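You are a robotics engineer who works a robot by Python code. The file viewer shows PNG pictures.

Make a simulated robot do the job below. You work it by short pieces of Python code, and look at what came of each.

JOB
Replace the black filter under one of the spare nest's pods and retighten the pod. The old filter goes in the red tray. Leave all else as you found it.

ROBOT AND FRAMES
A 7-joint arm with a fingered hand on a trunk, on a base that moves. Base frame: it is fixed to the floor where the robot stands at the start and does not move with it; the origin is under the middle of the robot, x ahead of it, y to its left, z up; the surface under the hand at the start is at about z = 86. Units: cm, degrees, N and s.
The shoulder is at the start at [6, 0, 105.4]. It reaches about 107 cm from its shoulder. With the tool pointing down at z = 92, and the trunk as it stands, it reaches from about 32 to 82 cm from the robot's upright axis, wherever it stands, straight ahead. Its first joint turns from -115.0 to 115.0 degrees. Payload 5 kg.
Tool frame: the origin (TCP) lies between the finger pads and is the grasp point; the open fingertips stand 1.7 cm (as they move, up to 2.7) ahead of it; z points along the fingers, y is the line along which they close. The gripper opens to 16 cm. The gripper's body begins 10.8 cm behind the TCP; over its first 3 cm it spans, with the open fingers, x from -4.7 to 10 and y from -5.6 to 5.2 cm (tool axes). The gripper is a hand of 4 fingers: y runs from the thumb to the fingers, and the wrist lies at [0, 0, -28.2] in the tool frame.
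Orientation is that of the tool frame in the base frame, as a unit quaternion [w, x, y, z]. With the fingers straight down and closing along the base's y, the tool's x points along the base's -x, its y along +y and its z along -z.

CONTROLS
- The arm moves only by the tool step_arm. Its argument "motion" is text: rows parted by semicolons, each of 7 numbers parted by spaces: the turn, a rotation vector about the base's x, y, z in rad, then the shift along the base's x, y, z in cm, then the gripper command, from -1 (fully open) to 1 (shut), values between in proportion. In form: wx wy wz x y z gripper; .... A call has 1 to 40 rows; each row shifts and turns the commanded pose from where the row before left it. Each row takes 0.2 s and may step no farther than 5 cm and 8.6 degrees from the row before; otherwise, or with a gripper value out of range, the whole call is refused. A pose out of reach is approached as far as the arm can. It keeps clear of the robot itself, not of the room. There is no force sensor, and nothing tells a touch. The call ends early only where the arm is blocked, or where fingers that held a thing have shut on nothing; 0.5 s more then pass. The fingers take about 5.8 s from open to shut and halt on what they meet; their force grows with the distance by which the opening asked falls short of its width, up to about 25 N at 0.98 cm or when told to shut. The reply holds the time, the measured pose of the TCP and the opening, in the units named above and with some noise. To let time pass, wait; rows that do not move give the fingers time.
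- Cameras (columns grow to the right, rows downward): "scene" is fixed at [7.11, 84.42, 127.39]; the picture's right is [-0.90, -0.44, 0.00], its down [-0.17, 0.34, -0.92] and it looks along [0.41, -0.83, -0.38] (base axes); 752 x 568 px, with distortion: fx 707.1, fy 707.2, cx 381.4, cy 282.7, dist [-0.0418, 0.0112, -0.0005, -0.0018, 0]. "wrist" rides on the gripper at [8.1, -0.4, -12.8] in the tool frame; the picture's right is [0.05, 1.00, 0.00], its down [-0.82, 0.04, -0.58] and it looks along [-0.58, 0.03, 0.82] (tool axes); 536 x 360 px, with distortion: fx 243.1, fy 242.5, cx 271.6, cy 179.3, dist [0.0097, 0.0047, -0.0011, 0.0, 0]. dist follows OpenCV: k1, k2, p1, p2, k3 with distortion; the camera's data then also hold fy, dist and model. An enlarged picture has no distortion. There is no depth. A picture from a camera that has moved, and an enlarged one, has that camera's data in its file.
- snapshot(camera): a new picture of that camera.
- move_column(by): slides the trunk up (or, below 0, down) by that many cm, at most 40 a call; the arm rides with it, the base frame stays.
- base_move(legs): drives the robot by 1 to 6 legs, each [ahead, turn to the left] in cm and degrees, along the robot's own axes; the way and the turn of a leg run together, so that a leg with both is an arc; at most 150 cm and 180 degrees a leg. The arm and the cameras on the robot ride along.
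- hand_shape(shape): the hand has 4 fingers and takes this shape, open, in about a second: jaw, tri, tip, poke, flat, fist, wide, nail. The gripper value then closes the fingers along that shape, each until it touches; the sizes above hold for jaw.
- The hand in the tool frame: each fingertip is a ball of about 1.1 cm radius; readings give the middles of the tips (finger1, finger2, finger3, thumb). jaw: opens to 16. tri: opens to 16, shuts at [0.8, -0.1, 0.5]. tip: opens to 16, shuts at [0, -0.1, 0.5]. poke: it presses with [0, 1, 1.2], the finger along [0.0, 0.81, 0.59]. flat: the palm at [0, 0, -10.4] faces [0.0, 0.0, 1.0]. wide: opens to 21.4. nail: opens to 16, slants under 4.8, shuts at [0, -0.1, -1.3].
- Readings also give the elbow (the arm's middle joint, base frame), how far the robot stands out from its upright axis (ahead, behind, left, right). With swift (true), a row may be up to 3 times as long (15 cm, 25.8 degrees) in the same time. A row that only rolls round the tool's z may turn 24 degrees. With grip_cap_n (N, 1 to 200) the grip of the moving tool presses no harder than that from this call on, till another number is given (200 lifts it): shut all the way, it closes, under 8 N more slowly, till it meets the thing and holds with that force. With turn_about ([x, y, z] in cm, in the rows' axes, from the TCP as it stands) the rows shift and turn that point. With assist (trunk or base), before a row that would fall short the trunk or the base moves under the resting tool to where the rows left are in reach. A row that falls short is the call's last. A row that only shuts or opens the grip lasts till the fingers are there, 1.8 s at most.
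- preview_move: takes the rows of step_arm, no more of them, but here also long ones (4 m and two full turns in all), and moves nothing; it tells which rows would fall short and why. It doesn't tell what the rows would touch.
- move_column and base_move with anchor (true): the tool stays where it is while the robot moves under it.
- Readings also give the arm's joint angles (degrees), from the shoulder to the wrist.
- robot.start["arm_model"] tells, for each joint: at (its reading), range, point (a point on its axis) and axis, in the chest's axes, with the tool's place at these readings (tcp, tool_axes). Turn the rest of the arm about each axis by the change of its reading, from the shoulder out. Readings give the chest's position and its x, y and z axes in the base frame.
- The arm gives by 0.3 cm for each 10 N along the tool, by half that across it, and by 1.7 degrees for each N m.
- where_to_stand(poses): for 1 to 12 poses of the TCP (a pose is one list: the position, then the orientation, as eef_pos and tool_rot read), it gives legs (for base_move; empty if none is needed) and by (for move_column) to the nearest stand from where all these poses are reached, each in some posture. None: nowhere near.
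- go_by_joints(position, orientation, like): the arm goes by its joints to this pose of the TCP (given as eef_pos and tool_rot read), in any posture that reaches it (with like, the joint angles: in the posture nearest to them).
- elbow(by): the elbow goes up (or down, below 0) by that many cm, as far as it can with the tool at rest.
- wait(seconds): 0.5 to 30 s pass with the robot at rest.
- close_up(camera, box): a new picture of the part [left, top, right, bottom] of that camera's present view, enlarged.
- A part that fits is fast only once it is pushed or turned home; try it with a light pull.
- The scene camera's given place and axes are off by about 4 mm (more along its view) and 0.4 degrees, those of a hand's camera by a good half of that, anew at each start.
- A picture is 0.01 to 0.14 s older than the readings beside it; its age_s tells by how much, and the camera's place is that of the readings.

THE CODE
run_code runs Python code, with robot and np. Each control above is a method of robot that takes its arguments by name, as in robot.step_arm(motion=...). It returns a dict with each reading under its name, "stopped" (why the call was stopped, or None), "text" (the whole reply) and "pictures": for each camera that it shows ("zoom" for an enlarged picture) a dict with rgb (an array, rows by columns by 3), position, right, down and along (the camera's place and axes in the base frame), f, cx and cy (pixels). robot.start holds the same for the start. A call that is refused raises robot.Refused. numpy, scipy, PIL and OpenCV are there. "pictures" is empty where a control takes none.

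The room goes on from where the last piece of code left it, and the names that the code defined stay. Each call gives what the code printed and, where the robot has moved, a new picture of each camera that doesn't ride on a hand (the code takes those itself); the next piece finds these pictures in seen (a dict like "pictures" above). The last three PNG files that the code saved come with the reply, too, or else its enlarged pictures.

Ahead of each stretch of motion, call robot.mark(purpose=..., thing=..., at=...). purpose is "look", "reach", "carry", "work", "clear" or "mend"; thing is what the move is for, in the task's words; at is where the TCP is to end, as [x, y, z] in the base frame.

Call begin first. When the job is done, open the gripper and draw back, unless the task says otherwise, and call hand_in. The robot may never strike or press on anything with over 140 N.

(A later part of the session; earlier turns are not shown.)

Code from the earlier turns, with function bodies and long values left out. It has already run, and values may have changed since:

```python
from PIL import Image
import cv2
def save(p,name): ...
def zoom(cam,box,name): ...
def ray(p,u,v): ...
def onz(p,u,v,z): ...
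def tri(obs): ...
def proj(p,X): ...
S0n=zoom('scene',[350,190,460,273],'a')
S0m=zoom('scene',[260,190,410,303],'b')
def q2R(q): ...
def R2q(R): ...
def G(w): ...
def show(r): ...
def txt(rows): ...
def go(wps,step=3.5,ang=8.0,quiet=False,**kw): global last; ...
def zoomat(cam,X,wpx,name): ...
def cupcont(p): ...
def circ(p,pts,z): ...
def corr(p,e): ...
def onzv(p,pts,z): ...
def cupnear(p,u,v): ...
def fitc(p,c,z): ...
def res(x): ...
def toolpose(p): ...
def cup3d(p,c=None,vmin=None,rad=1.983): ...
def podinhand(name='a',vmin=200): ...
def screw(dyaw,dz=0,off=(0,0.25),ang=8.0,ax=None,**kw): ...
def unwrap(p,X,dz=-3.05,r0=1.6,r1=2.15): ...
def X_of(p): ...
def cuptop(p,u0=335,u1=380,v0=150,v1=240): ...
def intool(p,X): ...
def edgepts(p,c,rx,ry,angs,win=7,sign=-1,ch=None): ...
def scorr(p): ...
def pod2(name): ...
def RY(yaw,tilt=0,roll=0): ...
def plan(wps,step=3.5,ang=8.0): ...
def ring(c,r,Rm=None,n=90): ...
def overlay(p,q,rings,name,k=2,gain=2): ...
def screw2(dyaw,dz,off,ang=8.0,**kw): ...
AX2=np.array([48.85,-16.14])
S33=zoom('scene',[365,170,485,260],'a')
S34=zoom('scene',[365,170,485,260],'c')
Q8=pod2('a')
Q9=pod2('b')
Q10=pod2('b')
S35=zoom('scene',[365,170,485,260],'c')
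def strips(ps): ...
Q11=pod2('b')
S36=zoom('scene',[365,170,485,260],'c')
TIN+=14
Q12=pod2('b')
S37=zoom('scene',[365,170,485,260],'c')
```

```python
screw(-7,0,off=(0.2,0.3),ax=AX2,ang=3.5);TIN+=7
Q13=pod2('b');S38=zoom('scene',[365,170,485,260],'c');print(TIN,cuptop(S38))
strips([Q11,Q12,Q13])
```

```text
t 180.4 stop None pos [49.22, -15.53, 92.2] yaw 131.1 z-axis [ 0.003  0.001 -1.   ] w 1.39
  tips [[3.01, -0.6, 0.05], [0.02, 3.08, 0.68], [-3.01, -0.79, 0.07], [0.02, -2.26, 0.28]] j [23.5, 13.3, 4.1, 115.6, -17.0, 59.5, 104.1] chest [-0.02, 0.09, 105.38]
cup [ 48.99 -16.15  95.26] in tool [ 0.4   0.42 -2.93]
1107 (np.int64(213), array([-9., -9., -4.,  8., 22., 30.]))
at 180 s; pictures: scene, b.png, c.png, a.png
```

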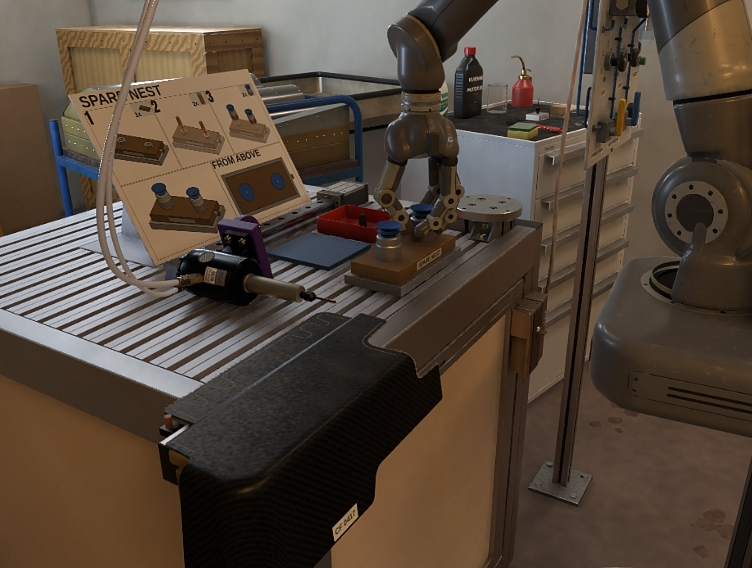

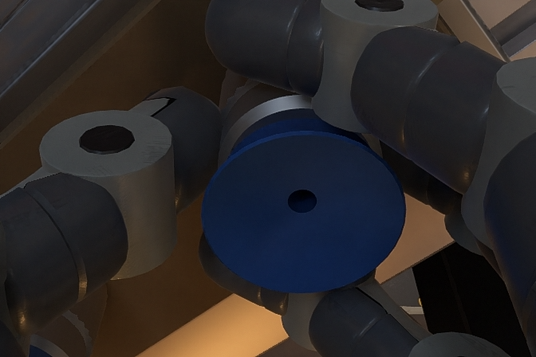

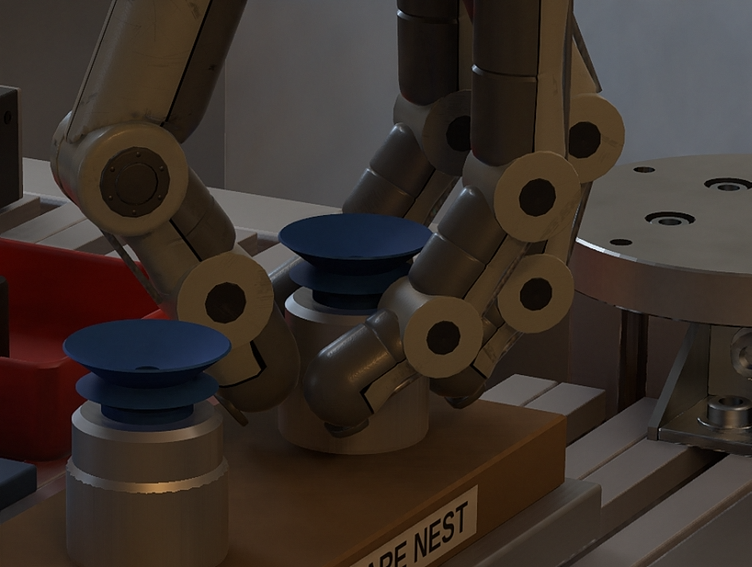

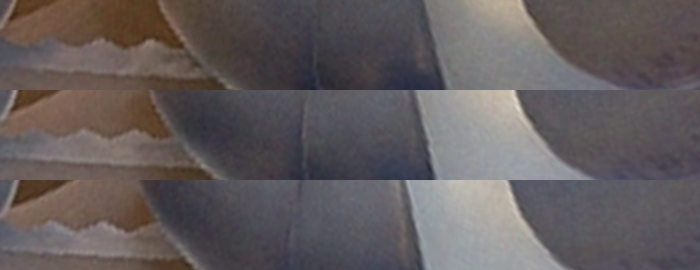

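```python
robot.mark(purpose='clear',thing='tightened pod',at=[46,-20,110])
go([dict(w=6.5),dict(p=np.r_[AX2,93.2]),dict(p=np.r_[AX2,98],step=2.5),dict(p=[48,-17,103],w=12),dict(p=[46,-20,110],w=16)])
S39=zoom('scene',[350,190,460,273],'b')
Image.fromarray(cv2.resize(np.hstack([S0n['rgb'][80:380,390:600],S39['rgb'][80:380,390:600]]),None,fx=2.4,fy=2.4)).save('a.png')
print(cuptop(S0n,470,515,70,130),cuptop(S39,470,515,70,130),cuptop(S0n,240,285,190,240),cuptop(S39,240,285,190,240))
zoom('scene',[255,170,475,336],'b')
save(robot.snapshot(camera='wrist')['pictures']['wrist'],'c.png')
```

```text
t 183.9 stop None pos [46.09, -19.81, 110.5] yaw 129.8 z-axis [ 0.003  0.001 -1.   ] w 16.0
  tips [[2.95, 9.09, 0.62], [0.03, 8.92, 0.59], [-3.05, 9.02, 0.71], [0.06, -9.21, 0.54]] j [26.2, 2.4, -0.1, 100.8, -27.0, 91.4, 86.7] chest [-0.03, 0.07, 105.38]
(np.int64(94), array([-3., -2.,  7., 21., 33., 38.])) (np.int64(94), array([-3., -1.,  7., 22., 34., 39.])) (np.int64(210), array([-68., -45.,  -7.,  24.,  35.,  36.])) (np.int64(210), array([-65., -43.,  -6.,  24.,  35.,  36.]))
at 184 s; pictures: scene, a.png, b.png, c.png
```

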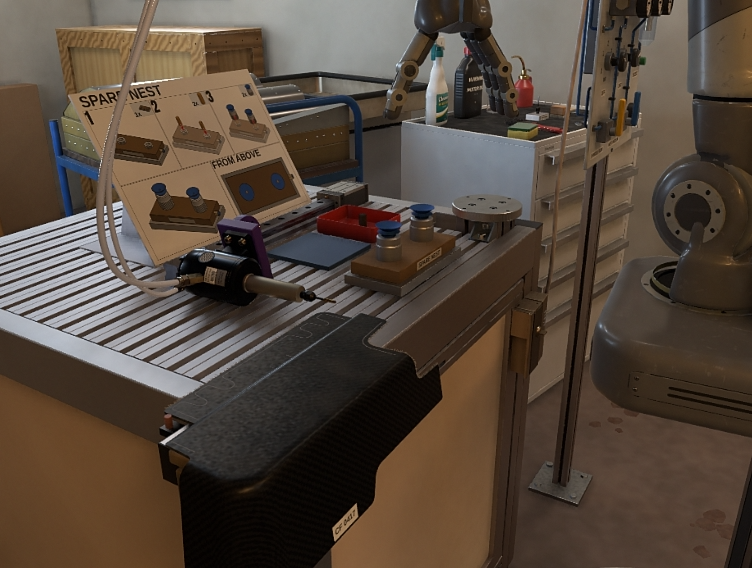

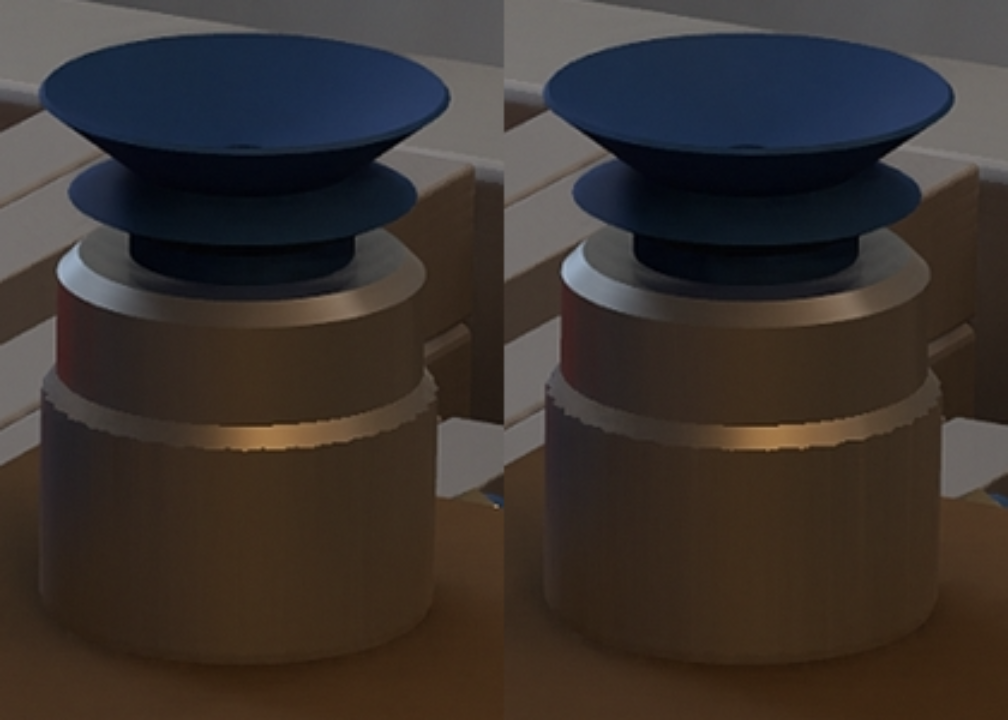

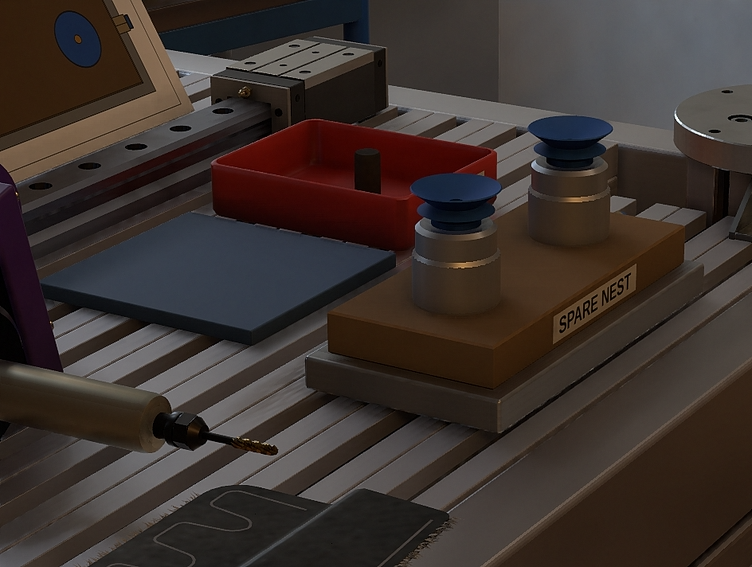

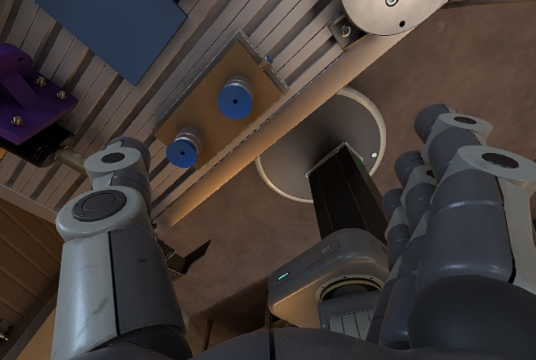

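```python
S40=zoom('scene',[260,190,410,303],'b')
a=cv2.cvtColor(S0m['rgb'],cv2.COLOR_RGB2GRAY);b=cv2.cvtColor(S40['rgb'],cv2.COLOR_RGB2GRAY)
Image.fromarray(np.clip(np.abs(S0m['rgb'].astype(int)-S40['rgb'])*5,0,255).astype(np.uint8)).save('a.png')
```

```text
at 184 s; pictures: b.png, a.png
```

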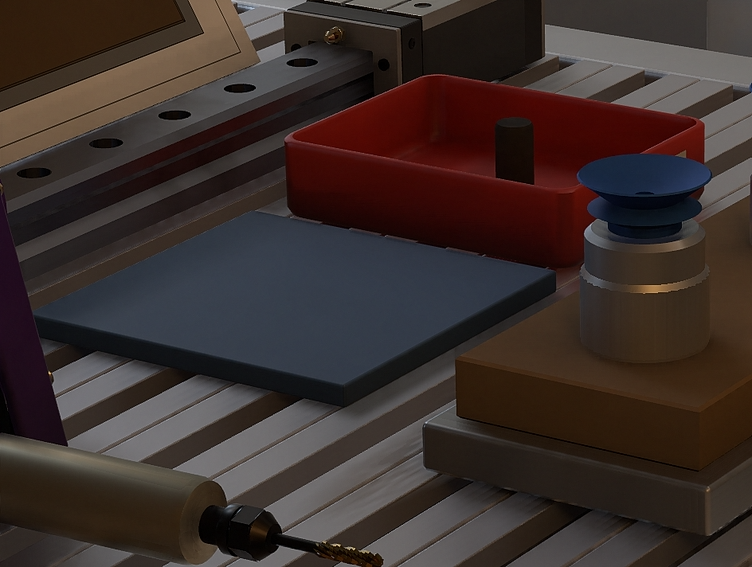

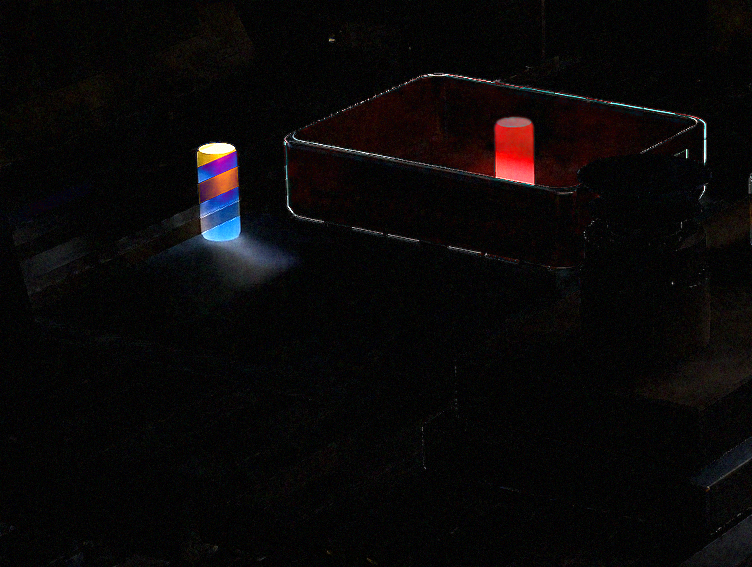

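Request:
hand_in()

```text
Handed in.
```

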